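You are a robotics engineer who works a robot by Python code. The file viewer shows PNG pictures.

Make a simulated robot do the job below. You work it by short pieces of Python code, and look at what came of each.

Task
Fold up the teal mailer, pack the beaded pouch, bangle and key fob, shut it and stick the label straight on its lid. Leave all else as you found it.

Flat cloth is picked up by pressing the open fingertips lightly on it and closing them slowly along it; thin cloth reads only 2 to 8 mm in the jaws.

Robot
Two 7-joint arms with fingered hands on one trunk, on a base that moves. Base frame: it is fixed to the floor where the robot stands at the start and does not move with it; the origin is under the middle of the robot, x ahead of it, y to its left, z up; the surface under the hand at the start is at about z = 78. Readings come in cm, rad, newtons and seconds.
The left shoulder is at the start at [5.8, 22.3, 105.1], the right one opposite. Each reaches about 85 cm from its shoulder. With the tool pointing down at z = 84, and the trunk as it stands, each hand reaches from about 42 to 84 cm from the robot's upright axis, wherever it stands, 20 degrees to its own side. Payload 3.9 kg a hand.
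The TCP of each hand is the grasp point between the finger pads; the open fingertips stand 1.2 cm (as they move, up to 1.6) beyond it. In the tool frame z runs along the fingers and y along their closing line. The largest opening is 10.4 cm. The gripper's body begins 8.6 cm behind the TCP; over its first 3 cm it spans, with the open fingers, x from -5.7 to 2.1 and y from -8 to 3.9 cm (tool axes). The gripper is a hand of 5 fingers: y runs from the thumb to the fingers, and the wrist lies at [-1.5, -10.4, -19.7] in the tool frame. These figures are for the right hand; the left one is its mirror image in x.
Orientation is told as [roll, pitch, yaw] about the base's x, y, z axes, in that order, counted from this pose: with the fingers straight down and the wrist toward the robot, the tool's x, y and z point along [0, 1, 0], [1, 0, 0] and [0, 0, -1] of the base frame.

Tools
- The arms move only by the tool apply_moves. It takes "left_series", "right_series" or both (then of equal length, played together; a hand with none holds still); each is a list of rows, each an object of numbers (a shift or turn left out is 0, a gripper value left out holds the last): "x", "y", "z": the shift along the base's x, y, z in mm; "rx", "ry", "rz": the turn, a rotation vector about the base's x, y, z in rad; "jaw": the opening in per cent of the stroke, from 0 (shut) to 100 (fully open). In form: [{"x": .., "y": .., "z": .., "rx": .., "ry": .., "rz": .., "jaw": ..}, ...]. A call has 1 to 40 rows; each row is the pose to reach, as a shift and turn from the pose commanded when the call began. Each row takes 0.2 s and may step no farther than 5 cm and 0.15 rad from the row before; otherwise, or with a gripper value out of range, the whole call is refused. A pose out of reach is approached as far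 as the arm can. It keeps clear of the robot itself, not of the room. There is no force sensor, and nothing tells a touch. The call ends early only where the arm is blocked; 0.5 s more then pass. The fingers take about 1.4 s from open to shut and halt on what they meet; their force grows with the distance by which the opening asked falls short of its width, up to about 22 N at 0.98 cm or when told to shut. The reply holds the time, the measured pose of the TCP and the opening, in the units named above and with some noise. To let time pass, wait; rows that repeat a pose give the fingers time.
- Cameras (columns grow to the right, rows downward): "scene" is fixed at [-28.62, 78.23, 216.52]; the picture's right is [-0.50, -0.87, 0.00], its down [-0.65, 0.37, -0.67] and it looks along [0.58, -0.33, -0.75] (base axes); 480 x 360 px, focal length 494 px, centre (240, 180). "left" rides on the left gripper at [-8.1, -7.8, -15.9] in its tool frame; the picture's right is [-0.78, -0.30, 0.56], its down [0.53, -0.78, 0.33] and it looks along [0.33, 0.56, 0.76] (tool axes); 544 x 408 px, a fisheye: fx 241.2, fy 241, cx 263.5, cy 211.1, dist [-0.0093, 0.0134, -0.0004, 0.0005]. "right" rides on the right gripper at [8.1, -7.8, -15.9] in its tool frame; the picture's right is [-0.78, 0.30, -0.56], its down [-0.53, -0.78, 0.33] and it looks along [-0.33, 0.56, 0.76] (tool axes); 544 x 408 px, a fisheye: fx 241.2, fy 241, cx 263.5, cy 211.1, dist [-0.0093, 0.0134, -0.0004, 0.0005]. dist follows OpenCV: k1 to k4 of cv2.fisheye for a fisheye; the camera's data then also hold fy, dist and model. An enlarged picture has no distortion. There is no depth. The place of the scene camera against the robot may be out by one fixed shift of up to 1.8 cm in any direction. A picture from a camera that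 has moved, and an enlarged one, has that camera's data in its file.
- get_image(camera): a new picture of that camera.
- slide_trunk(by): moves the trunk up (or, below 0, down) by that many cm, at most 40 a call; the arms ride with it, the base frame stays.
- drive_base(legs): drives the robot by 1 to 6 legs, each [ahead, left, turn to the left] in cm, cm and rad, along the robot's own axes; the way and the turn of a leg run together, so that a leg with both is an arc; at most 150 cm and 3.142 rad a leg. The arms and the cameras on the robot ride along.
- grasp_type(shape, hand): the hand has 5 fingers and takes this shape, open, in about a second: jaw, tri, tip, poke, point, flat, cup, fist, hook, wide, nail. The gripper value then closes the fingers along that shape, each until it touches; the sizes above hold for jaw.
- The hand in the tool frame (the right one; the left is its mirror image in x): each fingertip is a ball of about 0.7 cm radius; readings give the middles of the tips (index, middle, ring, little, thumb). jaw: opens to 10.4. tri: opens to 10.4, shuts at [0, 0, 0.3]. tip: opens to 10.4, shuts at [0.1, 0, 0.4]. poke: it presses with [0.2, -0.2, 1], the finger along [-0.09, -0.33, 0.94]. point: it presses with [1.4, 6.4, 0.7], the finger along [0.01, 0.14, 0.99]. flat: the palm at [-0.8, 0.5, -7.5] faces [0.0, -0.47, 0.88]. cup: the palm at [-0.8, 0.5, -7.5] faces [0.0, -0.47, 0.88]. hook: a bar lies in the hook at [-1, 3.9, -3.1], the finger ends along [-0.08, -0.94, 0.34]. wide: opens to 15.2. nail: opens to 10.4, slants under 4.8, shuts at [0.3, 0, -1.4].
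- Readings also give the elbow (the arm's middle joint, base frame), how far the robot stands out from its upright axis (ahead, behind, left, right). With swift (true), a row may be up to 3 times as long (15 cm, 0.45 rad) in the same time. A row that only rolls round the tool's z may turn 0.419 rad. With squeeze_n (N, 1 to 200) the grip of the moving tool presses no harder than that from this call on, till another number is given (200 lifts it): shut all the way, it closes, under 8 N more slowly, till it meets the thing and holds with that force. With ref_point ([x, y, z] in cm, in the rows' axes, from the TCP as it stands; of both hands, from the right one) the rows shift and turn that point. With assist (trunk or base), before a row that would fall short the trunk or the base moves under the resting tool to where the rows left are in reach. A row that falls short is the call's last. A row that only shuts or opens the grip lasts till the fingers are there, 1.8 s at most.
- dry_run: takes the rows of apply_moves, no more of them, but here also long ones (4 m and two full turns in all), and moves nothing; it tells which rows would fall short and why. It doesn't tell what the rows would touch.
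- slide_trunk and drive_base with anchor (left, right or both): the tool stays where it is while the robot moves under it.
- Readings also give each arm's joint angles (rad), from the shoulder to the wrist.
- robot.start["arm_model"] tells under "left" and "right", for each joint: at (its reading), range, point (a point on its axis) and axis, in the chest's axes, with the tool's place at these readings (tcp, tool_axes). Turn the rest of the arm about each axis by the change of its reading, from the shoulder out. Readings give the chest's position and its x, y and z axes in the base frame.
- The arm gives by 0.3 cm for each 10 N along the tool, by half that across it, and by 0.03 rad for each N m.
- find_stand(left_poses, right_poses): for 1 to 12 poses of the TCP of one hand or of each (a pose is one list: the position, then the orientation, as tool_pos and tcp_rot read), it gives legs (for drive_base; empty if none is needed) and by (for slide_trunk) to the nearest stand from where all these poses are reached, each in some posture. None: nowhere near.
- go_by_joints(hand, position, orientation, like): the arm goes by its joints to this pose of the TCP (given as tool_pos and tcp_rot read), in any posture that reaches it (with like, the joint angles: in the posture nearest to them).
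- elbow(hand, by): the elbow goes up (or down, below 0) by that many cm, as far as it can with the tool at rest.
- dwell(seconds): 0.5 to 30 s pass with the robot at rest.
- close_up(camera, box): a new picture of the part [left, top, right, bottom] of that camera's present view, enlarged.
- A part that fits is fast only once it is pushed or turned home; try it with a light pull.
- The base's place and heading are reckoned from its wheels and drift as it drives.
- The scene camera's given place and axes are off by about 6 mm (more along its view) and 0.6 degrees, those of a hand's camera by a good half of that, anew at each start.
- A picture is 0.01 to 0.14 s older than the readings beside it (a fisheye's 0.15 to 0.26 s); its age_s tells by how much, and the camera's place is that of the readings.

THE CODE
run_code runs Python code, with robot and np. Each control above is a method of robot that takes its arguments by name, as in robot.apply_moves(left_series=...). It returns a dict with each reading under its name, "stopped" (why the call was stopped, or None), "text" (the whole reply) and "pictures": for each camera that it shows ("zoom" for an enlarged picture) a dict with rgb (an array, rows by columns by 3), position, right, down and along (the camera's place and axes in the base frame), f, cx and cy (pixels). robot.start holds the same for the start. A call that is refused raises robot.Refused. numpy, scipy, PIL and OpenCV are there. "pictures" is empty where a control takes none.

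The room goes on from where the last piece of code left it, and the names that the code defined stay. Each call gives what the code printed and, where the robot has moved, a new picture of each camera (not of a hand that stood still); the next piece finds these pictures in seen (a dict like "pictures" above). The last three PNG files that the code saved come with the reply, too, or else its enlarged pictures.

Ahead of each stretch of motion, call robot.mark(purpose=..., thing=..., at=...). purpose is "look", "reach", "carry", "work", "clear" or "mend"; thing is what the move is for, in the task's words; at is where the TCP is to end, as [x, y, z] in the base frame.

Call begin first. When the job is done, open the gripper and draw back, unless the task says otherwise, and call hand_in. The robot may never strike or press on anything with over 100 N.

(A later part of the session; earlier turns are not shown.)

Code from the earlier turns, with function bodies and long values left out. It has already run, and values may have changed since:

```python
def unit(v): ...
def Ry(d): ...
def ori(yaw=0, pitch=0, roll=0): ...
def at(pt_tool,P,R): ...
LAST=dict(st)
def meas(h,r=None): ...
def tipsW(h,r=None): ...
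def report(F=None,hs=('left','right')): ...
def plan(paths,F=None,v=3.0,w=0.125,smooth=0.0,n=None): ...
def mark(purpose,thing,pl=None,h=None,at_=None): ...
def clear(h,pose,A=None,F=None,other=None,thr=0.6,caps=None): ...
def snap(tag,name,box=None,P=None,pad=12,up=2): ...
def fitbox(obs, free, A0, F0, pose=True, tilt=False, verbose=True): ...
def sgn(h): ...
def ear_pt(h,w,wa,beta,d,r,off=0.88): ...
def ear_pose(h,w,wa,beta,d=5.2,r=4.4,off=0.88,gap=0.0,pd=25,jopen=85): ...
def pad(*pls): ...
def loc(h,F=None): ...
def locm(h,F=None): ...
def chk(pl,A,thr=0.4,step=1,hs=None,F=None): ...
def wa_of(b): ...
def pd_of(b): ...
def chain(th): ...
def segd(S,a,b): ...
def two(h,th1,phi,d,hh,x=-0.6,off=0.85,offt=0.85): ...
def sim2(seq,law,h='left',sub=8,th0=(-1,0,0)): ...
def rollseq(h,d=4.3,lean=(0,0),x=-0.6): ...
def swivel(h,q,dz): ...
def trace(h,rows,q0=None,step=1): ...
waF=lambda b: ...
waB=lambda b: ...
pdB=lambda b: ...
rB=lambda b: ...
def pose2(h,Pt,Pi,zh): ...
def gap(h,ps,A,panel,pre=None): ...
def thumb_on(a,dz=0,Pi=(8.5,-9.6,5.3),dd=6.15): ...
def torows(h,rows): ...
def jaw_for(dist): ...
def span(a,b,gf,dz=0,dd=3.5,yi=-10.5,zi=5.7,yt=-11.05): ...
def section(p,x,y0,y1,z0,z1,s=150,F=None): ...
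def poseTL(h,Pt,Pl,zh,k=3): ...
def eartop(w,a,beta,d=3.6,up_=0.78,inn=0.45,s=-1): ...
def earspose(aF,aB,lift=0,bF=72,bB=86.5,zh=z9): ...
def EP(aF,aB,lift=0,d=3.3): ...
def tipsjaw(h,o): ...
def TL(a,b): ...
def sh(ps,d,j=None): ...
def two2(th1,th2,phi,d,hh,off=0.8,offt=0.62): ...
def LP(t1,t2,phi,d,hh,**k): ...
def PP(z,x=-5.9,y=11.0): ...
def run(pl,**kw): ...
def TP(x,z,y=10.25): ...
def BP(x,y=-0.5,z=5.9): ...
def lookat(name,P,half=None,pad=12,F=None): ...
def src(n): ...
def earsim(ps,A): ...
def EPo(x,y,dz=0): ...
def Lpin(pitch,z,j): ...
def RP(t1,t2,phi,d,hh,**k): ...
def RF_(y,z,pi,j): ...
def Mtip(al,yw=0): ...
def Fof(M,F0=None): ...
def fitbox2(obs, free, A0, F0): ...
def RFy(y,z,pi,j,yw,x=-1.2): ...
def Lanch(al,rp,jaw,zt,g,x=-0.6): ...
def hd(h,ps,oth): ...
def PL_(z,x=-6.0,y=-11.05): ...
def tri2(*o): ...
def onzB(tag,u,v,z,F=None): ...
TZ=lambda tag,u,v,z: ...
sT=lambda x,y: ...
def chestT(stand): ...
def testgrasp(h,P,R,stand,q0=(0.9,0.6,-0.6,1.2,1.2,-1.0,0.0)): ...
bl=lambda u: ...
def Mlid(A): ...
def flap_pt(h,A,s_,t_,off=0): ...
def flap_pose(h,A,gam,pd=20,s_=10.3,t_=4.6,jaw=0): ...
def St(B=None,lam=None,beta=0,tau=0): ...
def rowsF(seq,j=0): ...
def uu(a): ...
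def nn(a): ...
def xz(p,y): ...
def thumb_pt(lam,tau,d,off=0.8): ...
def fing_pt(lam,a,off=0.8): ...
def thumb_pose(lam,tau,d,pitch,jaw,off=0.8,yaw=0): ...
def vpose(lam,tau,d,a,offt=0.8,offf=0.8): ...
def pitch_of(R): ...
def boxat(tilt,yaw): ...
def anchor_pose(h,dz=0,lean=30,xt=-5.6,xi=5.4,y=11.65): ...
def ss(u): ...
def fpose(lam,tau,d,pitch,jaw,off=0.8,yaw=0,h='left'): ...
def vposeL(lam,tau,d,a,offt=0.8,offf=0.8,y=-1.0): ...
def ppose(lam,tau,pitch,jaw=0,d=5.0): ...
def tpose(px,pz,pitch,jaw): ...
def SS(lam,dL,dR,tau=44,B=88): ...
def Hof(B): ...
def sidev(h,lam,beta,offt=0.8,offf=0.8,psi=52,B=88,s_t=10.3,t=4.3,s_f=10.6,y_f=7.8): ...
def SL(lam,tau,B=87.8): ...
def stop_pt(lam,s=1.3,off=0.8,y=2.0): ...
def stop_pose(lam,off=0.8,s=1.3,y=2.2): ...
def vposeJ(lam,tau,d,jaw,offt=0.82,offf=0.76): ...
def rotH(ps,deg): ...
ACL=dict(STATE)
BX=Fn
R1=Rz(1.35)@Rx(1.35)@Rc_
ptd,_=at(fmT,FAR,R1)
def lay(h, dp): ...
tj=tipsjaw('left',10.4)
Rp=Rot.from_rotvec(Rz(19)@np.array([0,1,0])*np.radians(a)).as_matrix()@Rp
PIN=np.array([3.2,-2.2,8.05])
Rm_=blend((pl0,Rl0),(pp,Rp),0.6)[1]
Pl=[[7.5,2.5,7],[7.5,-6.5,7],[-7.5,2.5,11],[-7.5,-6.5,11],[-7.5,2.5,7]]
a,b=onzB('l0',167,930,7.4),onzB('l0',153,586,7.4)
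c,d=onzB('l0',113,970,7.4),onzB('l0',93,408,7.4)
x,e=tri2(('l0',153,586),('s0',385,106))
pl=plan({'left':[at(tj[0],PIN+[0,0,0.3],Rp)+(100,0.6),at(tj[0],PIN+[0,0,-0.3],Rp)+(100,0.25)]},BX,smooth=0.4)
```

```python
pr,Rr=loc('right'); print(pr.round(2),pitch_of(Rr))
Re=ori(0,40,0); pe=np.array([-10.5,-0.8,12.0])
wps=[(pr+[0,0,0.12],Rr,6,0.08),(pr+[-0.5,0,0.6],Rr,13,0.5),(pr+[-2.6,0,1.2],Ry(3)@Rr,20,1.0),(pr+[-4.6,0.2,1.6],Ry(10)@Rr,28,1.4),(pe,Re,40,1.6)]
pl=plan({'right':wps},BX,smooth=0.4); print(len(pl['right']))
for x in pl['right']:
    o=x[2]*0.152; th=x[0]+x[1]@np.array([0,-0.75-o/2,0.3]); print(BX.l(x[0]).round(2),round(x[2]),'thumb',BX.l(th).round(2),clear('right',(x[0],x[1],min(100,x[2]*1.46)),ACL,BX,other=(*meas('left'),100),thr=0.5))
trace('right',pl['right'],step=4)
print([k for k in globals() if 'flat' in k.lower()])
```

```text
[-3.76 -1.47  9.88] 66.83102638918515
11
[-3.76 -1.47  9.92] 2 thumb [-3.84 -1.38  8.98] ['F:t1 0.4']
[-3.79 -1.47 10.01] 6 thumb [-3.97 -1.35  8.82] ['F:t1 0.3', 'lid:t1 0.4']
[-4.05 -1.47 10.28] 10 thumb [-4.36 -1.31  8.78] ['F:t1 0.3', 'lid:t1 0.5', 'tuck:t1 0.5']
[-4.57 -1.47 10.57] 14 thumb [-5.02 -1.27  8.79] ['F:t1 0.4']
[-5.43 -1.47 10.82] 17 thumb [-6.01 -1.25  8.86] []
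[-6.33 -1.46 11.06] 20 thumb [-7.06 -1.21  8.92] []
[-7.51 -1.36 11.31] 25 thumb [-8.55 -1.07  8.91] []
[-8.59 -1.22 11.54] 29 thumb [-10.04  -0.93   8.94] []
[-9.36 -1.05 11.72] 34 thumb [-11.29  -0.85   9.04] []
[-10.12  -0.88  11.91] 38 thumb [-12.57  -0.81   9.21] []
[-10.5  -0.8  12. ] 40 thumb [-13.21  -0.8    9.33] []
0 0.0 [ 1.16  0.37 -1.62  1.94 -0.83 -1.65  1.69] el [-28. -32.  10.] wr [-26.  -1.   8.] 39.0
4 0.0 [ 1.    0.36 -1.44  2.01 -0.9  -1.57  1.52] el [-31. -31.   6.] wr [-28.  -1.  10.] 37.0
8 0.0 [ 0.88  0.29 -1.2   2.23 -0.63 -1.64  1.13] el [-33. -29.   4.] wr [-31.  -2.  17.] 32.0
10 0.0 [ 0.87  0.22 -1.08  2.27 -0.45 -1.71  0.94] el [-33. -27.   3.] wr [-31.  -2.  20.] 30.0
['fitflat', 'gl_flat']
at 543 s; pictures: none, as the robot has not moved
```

```python
Re=ori(0,43,0); pe=np.array([-9.4,-0.8,12.5])
wps=[(pr+[0,0,0.15],Rr,6,0.08),(pr+[-0.5,0,0.65],Rr,13,0.5),(pr+[-2.6,0,1.3],Ry(3)@Rr,20,1.0),(pr+[-4.4,0.2,1.8],Ry(10)@Rr,28,1.4),(pe,Re,40,1.6)]
pl=plan({'right':wps},BX,smooth=0.4)
mark('clear','label',pl,'right'); run(pl); report(BX)
snap('r0','right',P=Pl,pad=10); snap('l0','left',P=Pl,pad=14)
```

```text
t 546.8 stopped None
left tcp [1.64 3.41 8.73] err [-0.17 -0.12  0.33] [-0.014 -0.004 -0.01 ] open 10.28 jaw q [ 1.4   0.33 -0.92  1.33  1.27 -1.4  -0.43] elbow [-22.  32.  18.]
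   tips [[2.9, -2.23, 8.16], [4.63, -1.78, 8.2], [6.17, -1.34, 8.58], [7.58, -0.87, 10.75], [-0.21, 8.97, 8.81]]
right tcp [-9.58 -0.94 12.63] err [-0.18 -0.14  0.13] [ 0.001 -0.002  0.004] open 4.57 wide q [ 1.25  0.37 -1.41  2.27 -0.25 -1.81  1.34] elbow [-27. -32.  13.]
   tips [[-7.28, -0.33, 14.29], [-7.28, -2.07, 14.26], [-7.45, -3.8, 14.63], [-8.19, -5.08, 15.58], [-11.86, -0.96, 10.07]]
at 547 s; pictures: scene, right, r0.png, l0.png
```

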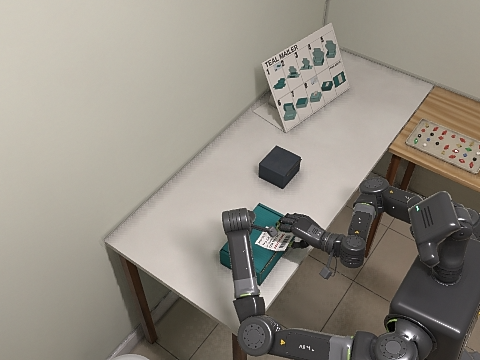

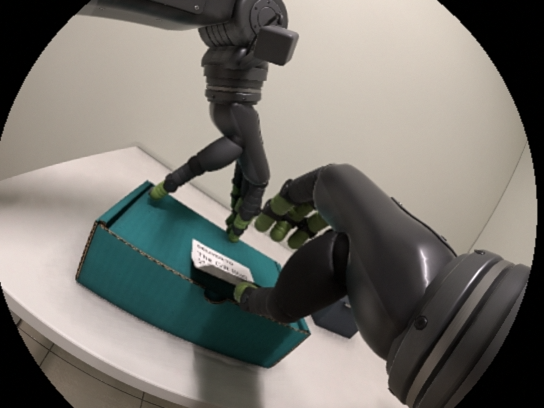

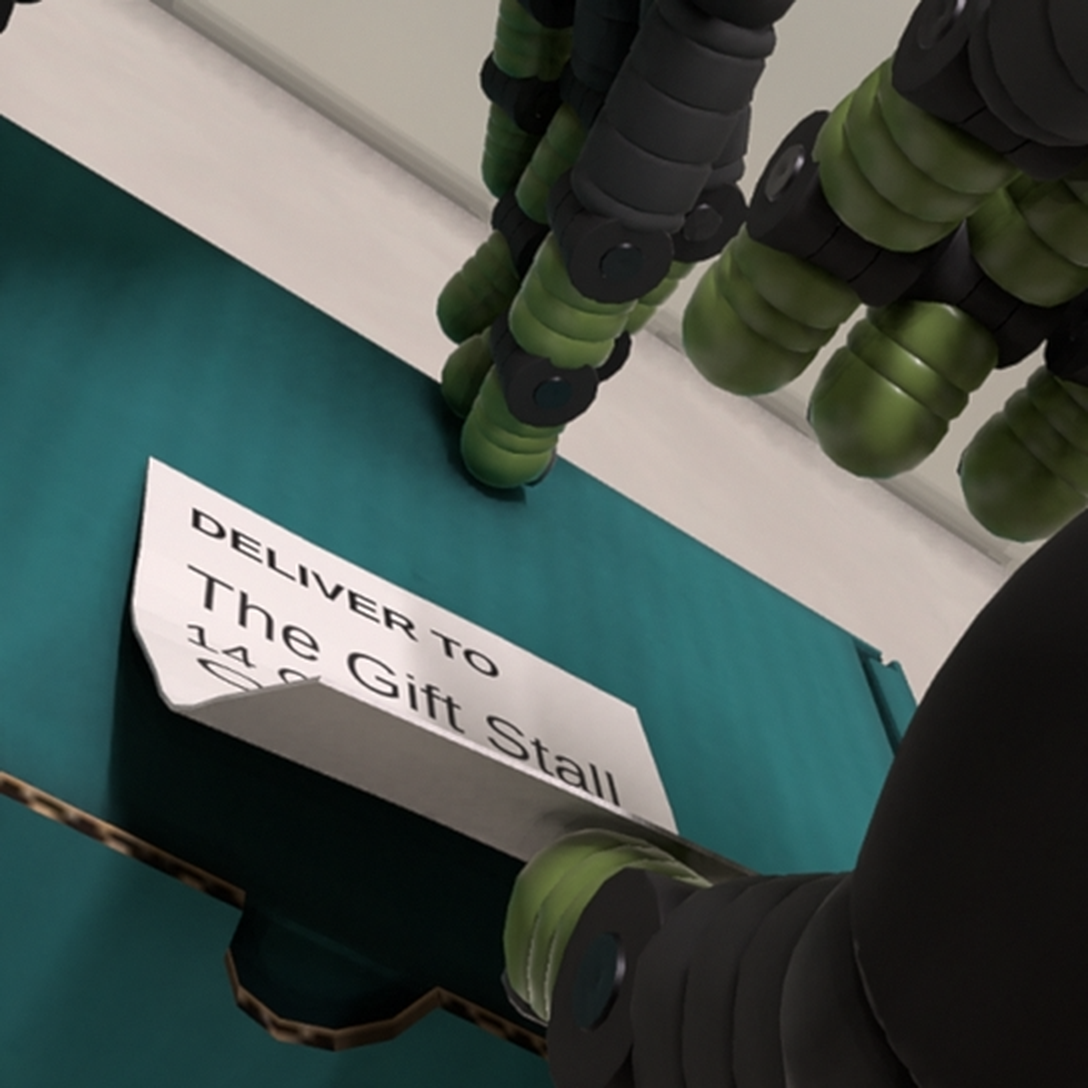

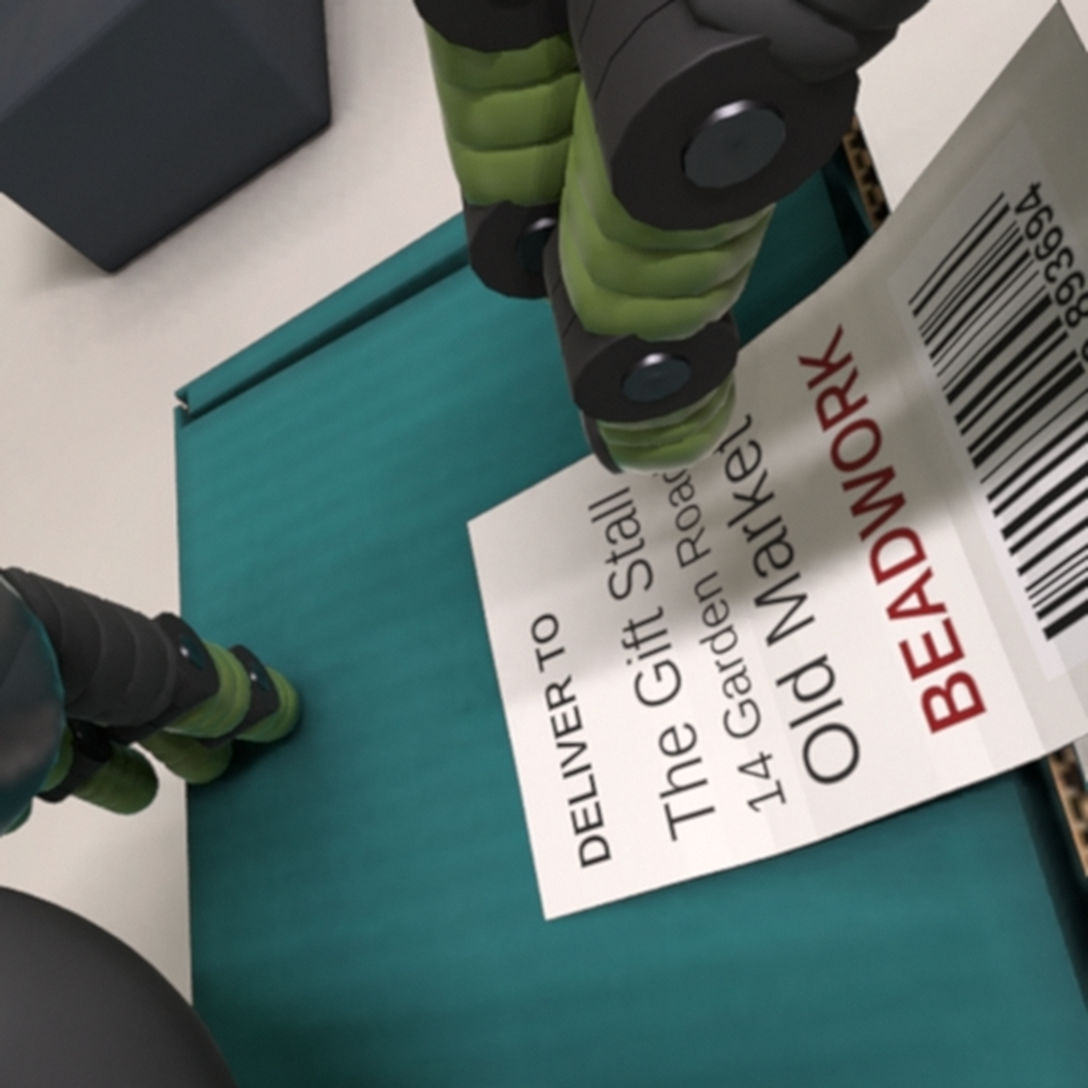

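```python
snap('s0','scene',[245,210,325,280])
snap('r0','right',[170,220,300,330]); snap('l0','left',[255,95,415,255])
print(LAST['text'])
```

```text
time_s: 546.8
left_tool_pos: [50.69, 32.5, 86.76]
left_tcp_rot: [0.076, 0.038, -0.781]
left_opening: 10.28
left_shape: jaw
left_fingertips: [[-0.64, 5.77, 0.3], [1.14, 5.89, 0.39], [2.77, 5.96, 0.13], [4.41, 5.88, -1.92], [0.01, -5.86, 0.14]]
left_joint angles: [1.395, 0.33, -0.915, 1.326, 1.269, -1.395, -0.428]
left_elbow: [16.95, 47.06, 95.7]
right_tool_pos: [42.61, 23.58, 90.66]
right_tcp_rot: [0.002, -0.752, 0.467]
right_opening: 4.57
right_shape: wide
right_fingertips: [[0.61, 2.81, 0.36], [-1.13, 2.79, 0.37], [-2.86, 2.91, -0.02], [-4.14, 3.02, -1.22], [-0.01, -3.42, 0.31]]
right_joint angles: [1.253, 0.368, -1.412, 2.267, -0.25, -1.81, 1.342]
right_elbow: [41.14, -11.62, 90.84]
right joints allow a turn about the tool's z of: [1.047, -5.236]
trunk travel left (down, up): [-17.7, 21.5]
robot x, y, heading: [-2.77, 3.86, 0.427]
stands out: [67.5, 42.3, 39.5, 38.9]
chest position: [-1.01, 4.85, 105.88]
chest axes: [[0.8976, 0.4085, -0.1655], [-0.4143, 0.9102, -0.0001], [0.1506, 0.0687, 0.9862]]
at 547 s; pictures: s0.png, r0.png, l0.png
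```

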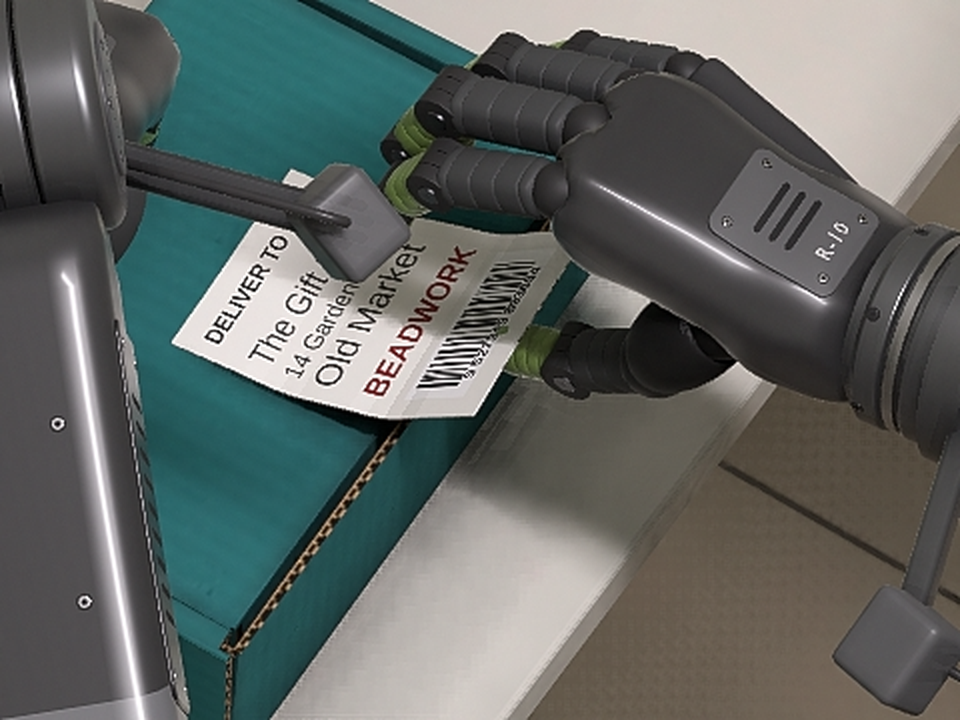

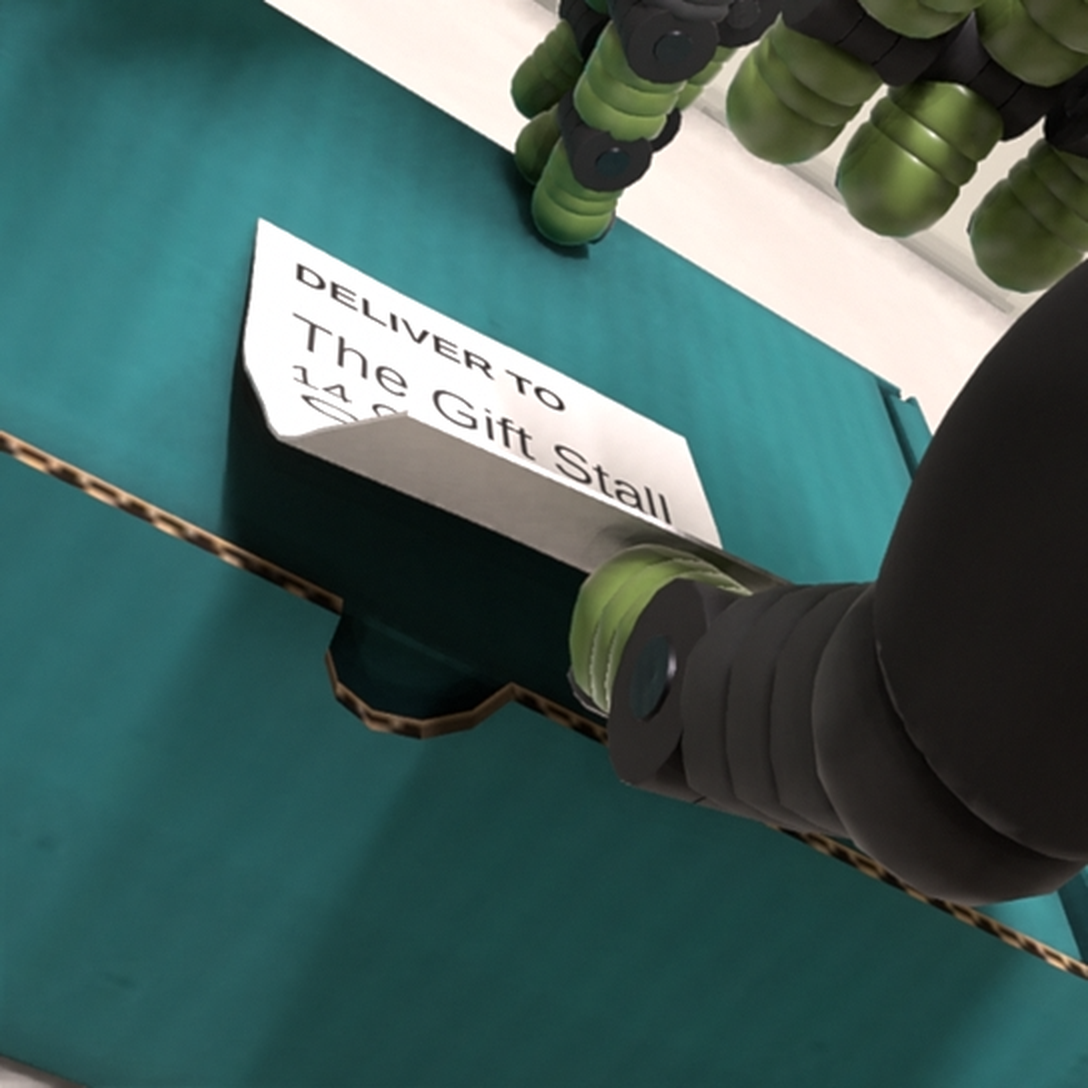

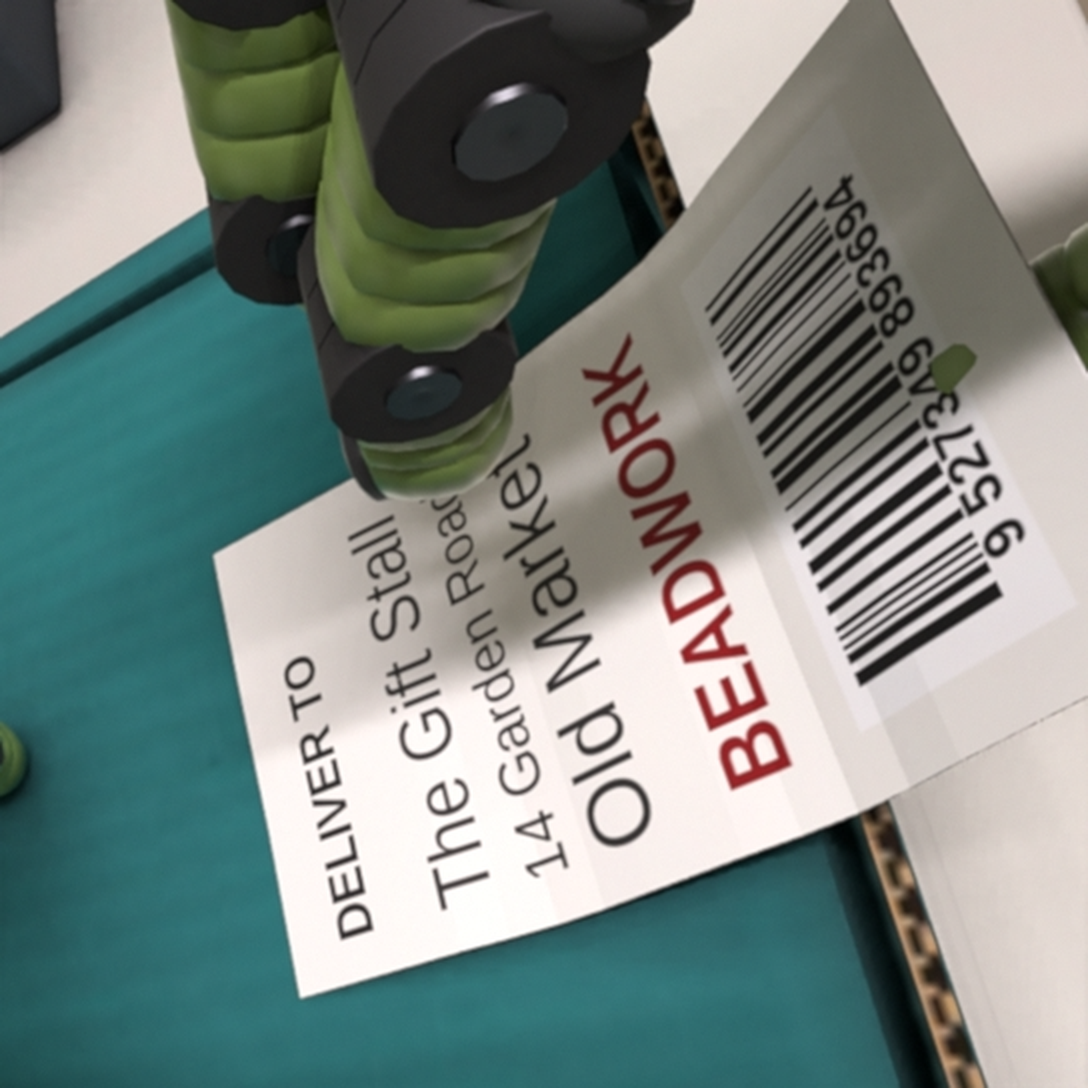

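```python
O={'FL':[('s0',172,344),('r0',259,218),('l0',300,997)],'FR':[('s0',291,170),('r0',685,437),('l0',214,554)],'k2L':[('s0',287,392),('r0',244,365),('l0',575,918)],
   'kL':[('s0',385,420),('r0',280,438),('l0',880,805)],'NL':[('s0',474,416),('r0',407,412)],'spot':[('s0',504,328),('l0',953,368)]}
pm,Rm=meas('right'); X={}
for k,o in O.items():
    x,e=tri2(*o); X[k]=BX.l(x); print(k,BX.l(x).round(2),e,'tool',(Rm.T@(x-pm)).round(2))
for a,b in (('FL','k2L'),('k2L','kL'),('kL','NL')):
    d=X[b]-X[a]; print(a,b,np.linalg.norm(d).round(2),np.degrees(np.arctan2(d[2],-d[0])).round(1))
snap('s1','scene',[210,195,310,295]); snap('r1','right',[60,160,330,380]); snap('l1','left',[210,90,440,370])
```

```text
FL [-1.88  2.96  7.06] [0.1  0.06 0.11] tool [3.87 1.82 9.34]
FR [-1.52 -4.7   7.21] [0.2  0.11 0.15] tool [-3.8   2.17  9.44]
k2L [-5.92  2.71  7.26] [0.16 0.04 0.15] tool [ 3.63 -0.99  6.43]
kL [-9.47  2.73  8.79] [0.25 0.07 0.2 ] tool [ 3.67 -2.54  2.89]
NL [-12.04   2.57  11.11] [0. 0.] tool [ 3.52 -2.83 -0.56]
spot [-11.35  -0.27  11.63] [0.03 0.03] tool [ 0.69 -1.97 -0.48]
FL k2L 4.05 2.9
k2L kL 3.87 23.3
kL NL 3.46 42.0
at 547 s; pictures: s1.png, r1.png, l1.png
```

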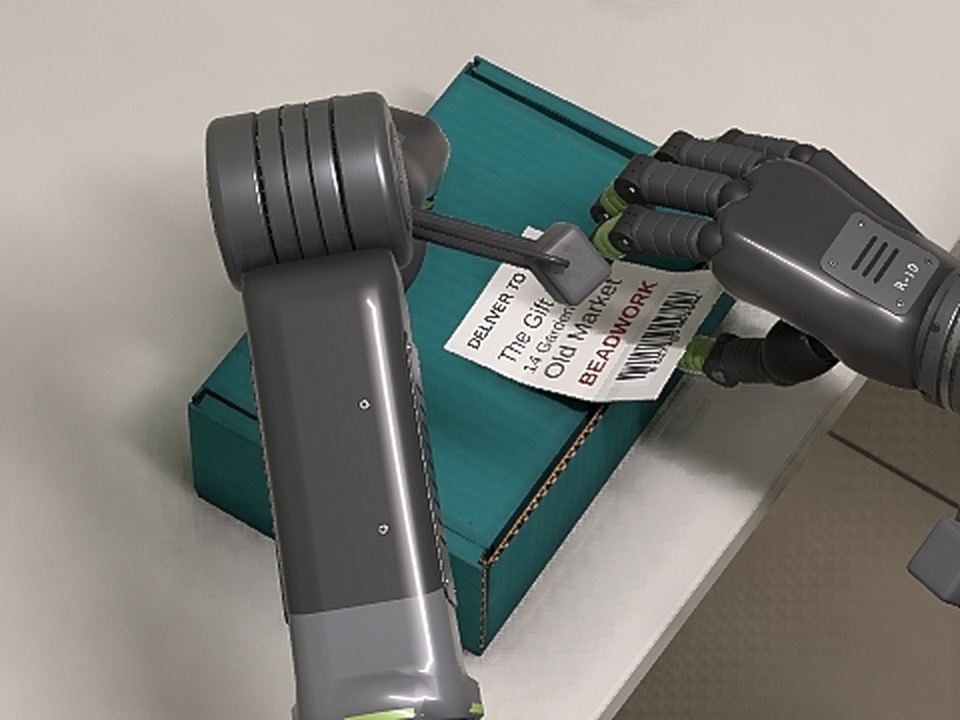

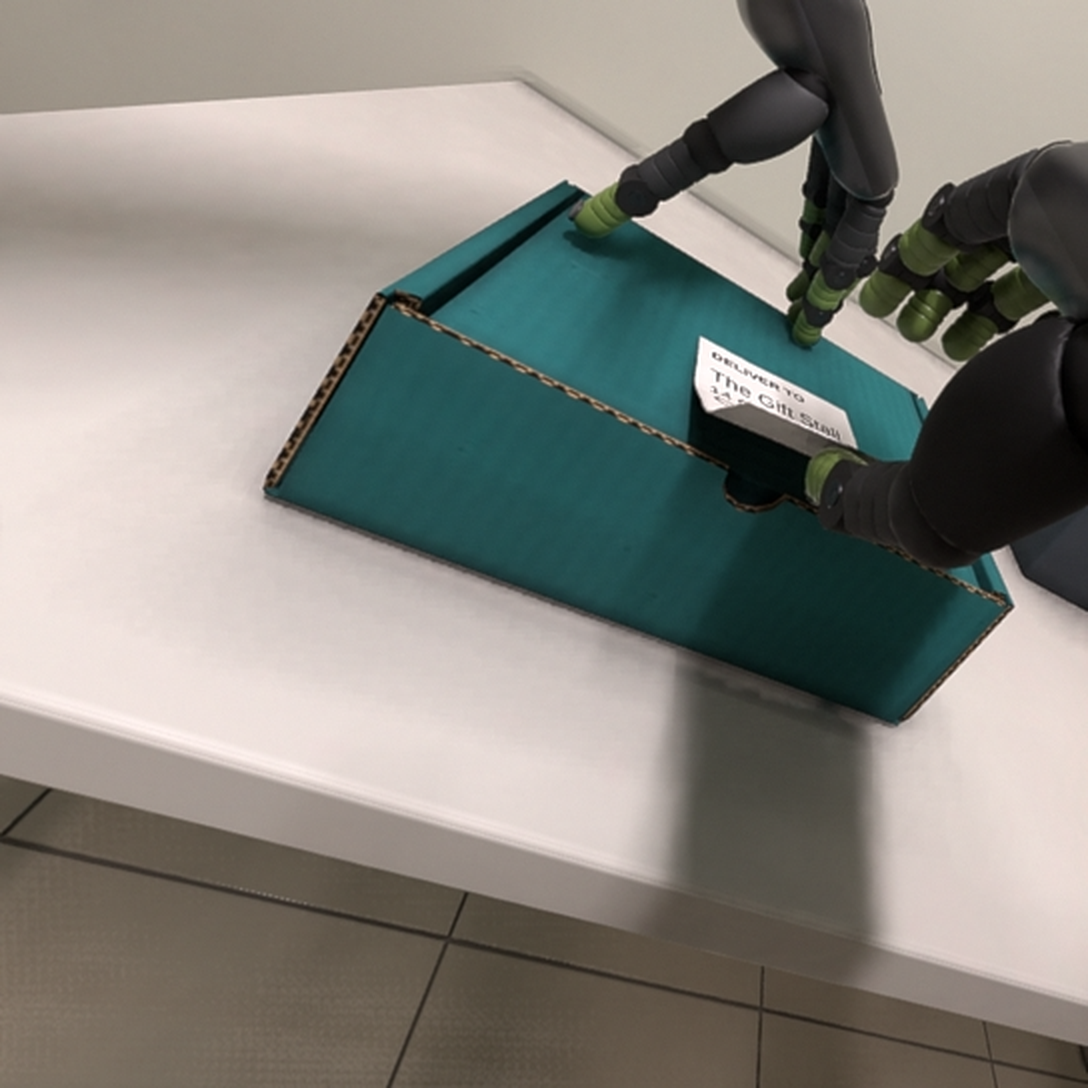

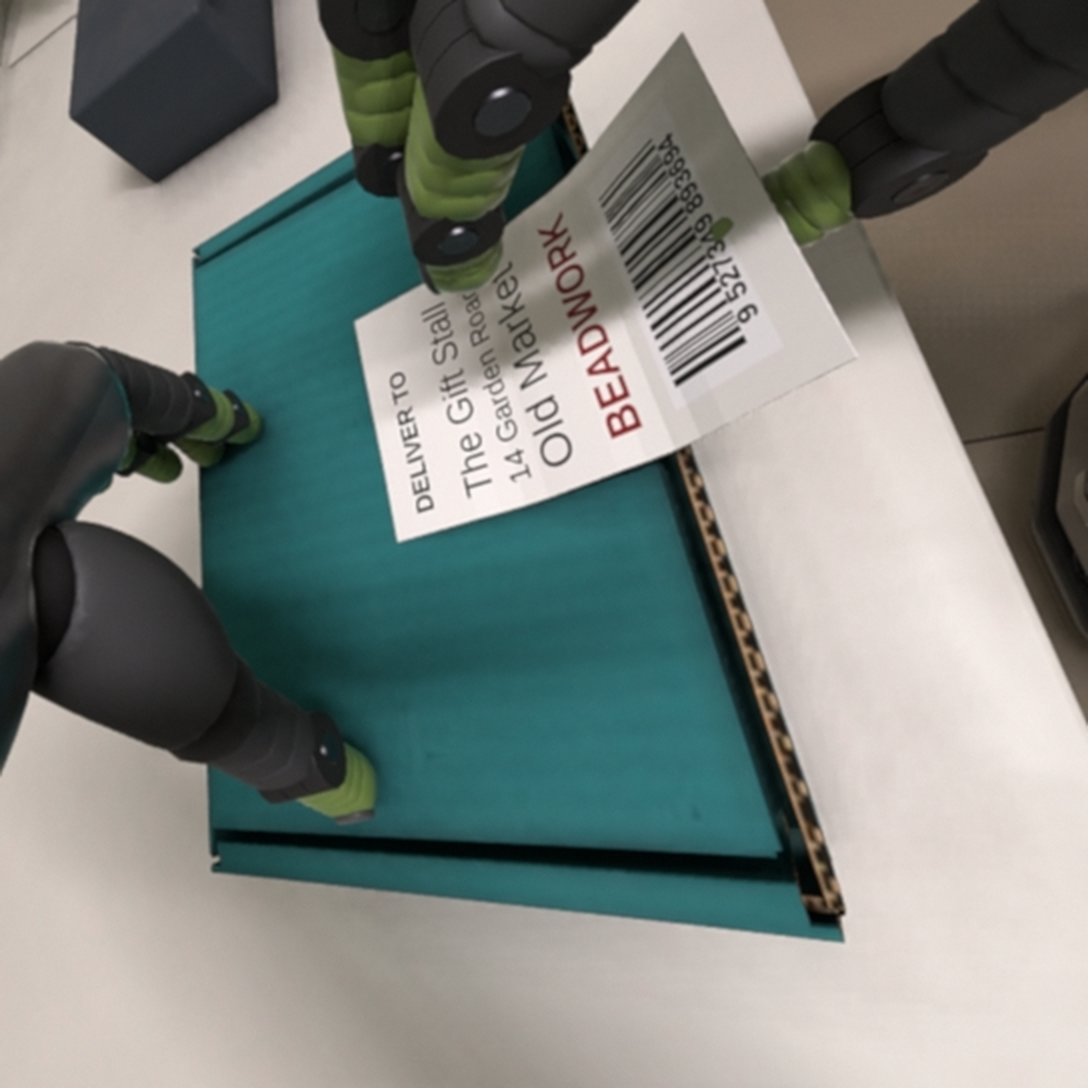

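```python
r=robot.get_image(camera='right'); print(r['text'][:1500])
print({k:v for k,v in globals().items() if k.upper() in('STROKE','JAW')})
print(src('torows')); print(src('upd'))
obs=[('s1','oR',2,476,57),('s1','oL',3,479,565),('s1','oL',0,478,657),('s1','oL',2,188,404),('s1','oL',1,195,495),
     ('l1','oR',2,193,250),('l1','oL',2,212,871),('l1','oL',3,844,941),
     ('r1','oL',3,380,293),('r1','oL',0,264,492),('r1','oL',2,567,181),('r1','oR',3,1014,606),('r1','oR',0,897,724)]
_,Fs=fitbox(obs[:5],[],ACL,BX); _,Fr_=fitbox(obs[8:],[],ACL,BX); _,Fn=fitbox(obs,[],ACL,BX,tilt=True)
```

```text
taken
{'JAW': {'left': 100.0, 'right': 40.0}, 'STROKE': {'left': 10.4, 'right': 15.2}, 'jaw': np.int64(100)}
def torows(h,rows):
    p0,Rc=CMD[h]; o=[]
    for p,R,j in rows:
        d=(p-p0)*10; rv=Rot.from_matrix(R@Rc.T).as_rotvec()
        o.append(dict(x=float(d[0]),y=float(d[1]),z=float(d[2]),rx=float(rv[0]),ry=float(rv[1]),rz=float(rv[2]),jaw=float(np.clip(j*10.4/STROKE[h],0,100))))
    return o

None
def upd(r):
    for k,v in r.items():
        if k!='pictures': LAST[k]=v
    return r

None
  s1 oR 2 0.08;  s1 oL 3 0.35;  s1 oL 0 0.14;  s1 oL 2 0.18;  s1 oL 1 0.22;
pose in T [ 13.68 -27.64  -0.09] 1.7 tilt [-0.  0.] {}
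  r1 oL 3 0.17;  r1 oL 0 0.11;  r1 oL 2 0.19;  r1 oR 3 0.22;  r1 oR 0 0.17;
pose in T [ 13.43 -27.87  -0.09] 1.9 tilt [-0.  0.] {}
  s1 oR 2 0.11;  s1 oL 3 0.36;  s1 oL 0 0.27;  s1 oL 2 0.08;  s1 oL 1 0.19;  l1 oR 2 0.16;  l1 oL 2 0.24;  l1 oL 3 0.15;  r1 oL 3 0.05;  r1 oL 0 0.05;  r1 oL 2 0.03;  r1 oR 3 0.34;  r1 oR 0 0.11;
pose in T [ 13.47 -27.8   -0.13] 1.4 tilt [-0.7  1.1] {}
at 547 s; pictures: none, as the robot has not moved
```

```python
_,Fn=fitbox(obs,[],ACL,BX,verbose=False); BX=Fn
pr,Rr=loc('right'); print(pr.round(2), BX.l(tipsW('right')[4]).round(2), BX.l(tipsW('left')).round(2))
pl=plan({'right':[(pr+[2.6,-0.35,0.4],Rr,40,0.55)]},BX); chk(pl,ACL,thr=0.8)
mark('mend','label',pl,'right'); run(pl); report(BX)
snap('s0','scene',[245,210,325,280])
snap('r0','right',[170,220,300,330]); snap('l0','left',[235,95,415,275])
```

```text
pose in T [ 13.54 -27.73  -0.09] 1.7 tilt [-0.  0.] {}
[-7.49 -0.9  12.5 ] [-9.96 -1.07 10.07] [[ 4.81 -2.29  8.16]
 [ 6.53 -1.83  8.21]
 [ 8.08 -1.39  8.59]
 [ 9.48 -0.92 10.76]
 [ 1.66  8.9   8.82]]
t 548.8 stopped None
left tcp [3.57 3.39 8.72] err [-0.13 -0.09  0.32] [-0.011 -0.008 -0.008] open 10.29 jaw q [ 1.4   0.33 -0.92  1.33  1.27 -1.4  -0.43] elbow [-20.  31.  18.]
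   tips [[4.86, -2.25, 8.15], [6.59, -1.79, 8.19], [8.13, -1.35, 8.58], [9.52, -0.88, 10.76], [1.69, 8.93, 8.81]]
right tcp [-5.05 -1.33 13.19] err [-0.16 -0.08  0.29] [-0.001 -0.003  0.004] open 4.4 wide q [ 1.28  0.39 -1.39  2.2  -0.21 -1.72  1.35] elbow [-24. -33.  14.]
   tips [[-2.76, -0.7, 14.85], [-2.76, -2.44, 14.83], [-2.84, -4.11, 15.14], [-3.65, -5.46, 16.15], [-7.06, -1.38, 10.9]]
at 549 s; pictures: scene, right, s0.png, r0.png, l0.png
```

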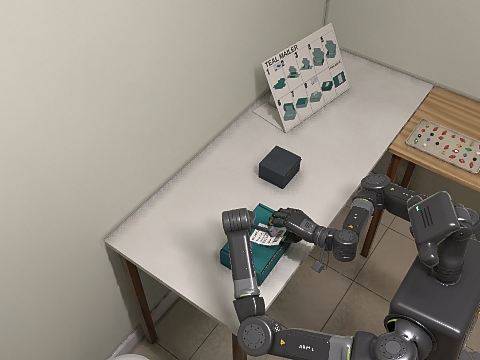

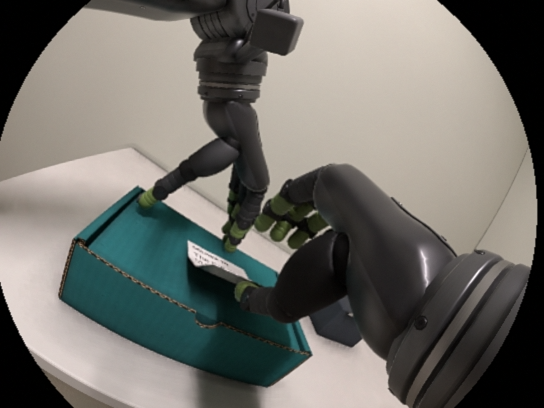

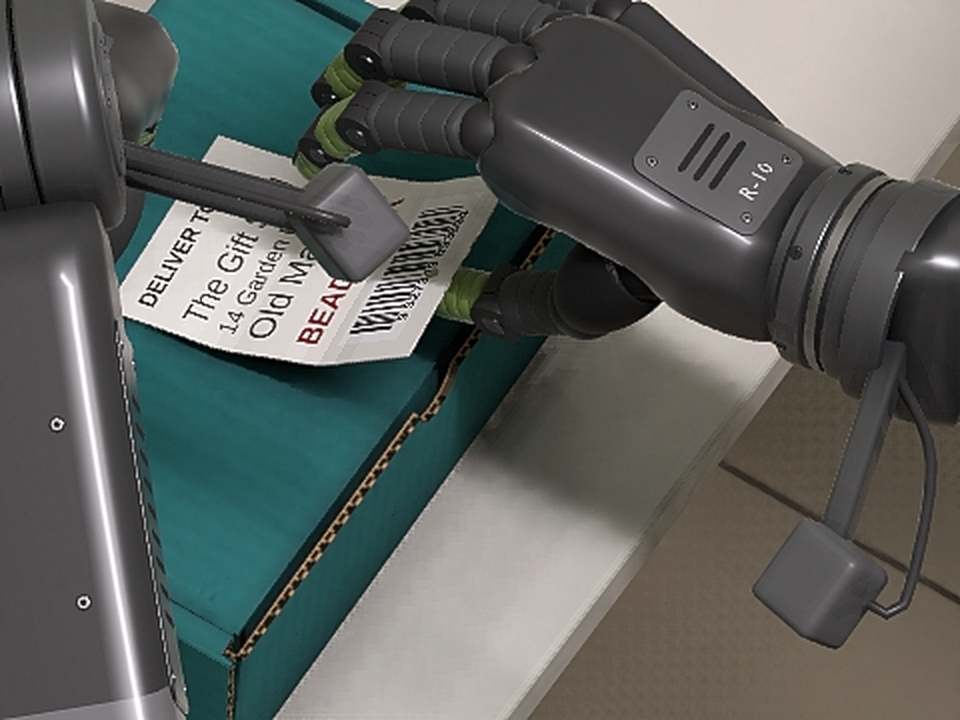

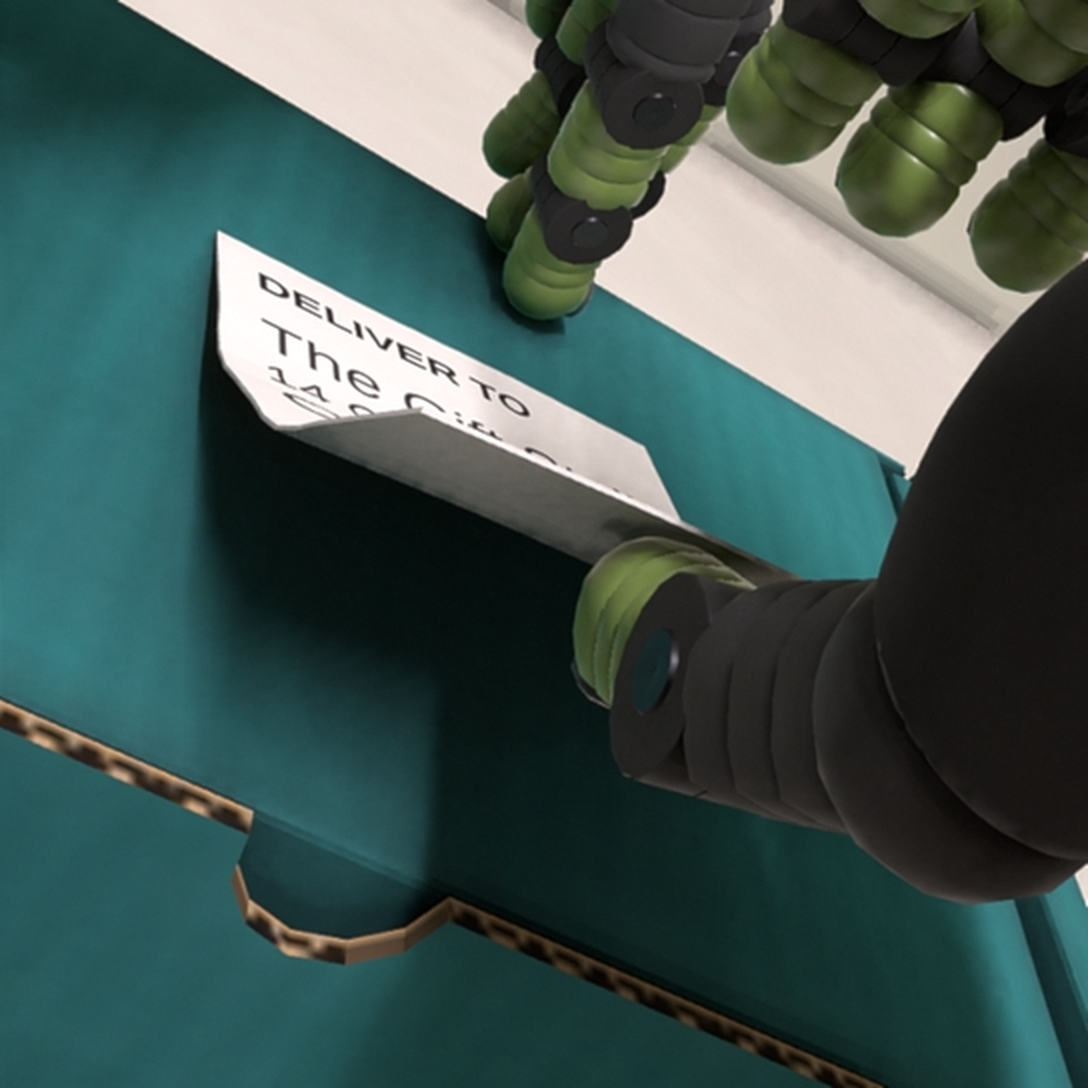

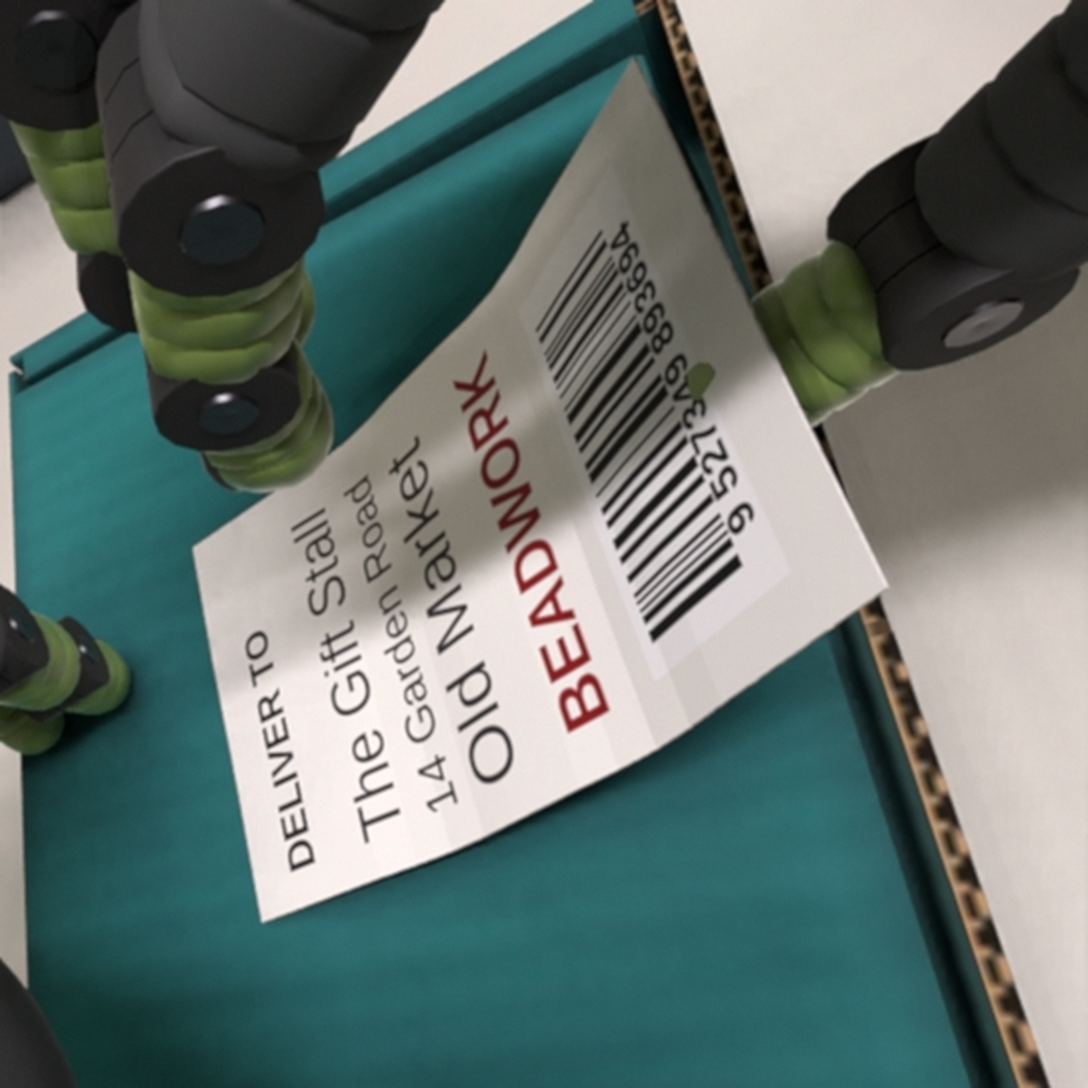

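```python
O={'FL':[('r0',218,231),('l0',263,922)],'FR':[('s0',220,136),('r0',645,447),('l0',192,548)],'k2L':[('s0',215,349),('r0',219,357),('l0',465,846)],
   'kL':[('s0',315,366),('r0',280,429),('l0',675,737)],'NL':[('s0',408,358),('r0',420,410),('l0',887,586)],'NR':[('r0',800,580),('l0',635,58)]}
pm,Rm=meas('right'); X={}
for k,o in O.items():
    x,e=tri2(*o); X[k]=BX.l(x); print(k,BX.l(x).round(2),e,'tool',(Rm.T@(x-pm)).round(2))
for a,b in (('FL','k2L'),('k2L','kL'),('kL','NL'),('NL','NR'),('FL','FR')):
    d=X[b]-X[a]; print(a,b,np.linalg.norm(d).round(2),unit(d).round(3),np.degrees(np.arctan2(d[2],-d[0])).round(1))
print(onzB('l0',263,922,7.35).round(2),onzB('l0',192,548,7.35).round(2),onzB('l0',9,374,7.4).round(2),onzB('l0',28,990,7.4).round(2))
print(LAST['right_fingertips'])
snap('r1','right',[215,255,285,325]); snap('l1','left',[335,125,405,195])
```

```text
FL [1.77 3.13 7.64] [0.01 0.01] tool [4.42 1.21 8.73]
FR [ 2.9  -4.49  7.34] [0.18 0.07 0.21] tool [-3.22  1.79  9.69]
k2L [-1.66  2.75  7.86] [0.28 0.06 0.32] tool [ 4.06 -1.14  6.23]
kL [-5.16  2.52  9.57] [0.38 0.03 0.36] tool [ 3.85 -2.53  2.58]
NL [-7.95  2.33 12.07] [0.19 0.05 0.17] tool [ 3.68 -2.85 -1.15]
NR [-7.43 -2.79 12.89] [1.19 1.19] tool [-1.44 -1.95 -1.41]
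FL k2L 3.45 [-0.992 -0.111  0.064] 3.7
k2L kL 3.9 [-0.897 -0.06   0.437] 26.0
kL NL 3.75 [-0.743 -0.05   0.667] 41.9
NL NR 5.2 [ 0.099 -0.983  0.157] 122.4
FL FR 7.72 [ 0.147 -0.988 -0.039] -165.4
[1.94 3.06 7.35] [ 2.67 -4.51  7.35] [  7.37 -11.18   7.4 ] [7.32 3.42 7.4 ]
[[0.61, 2.81, 0.36], [-1.13, 2.79, 0.37], [-2.8, 2.93, 0.08], [-4.14, 3.02, -1.22], [-0.03, -3.03, 0.3]]
at 549 s; pictures: r1.png, l1.png
```

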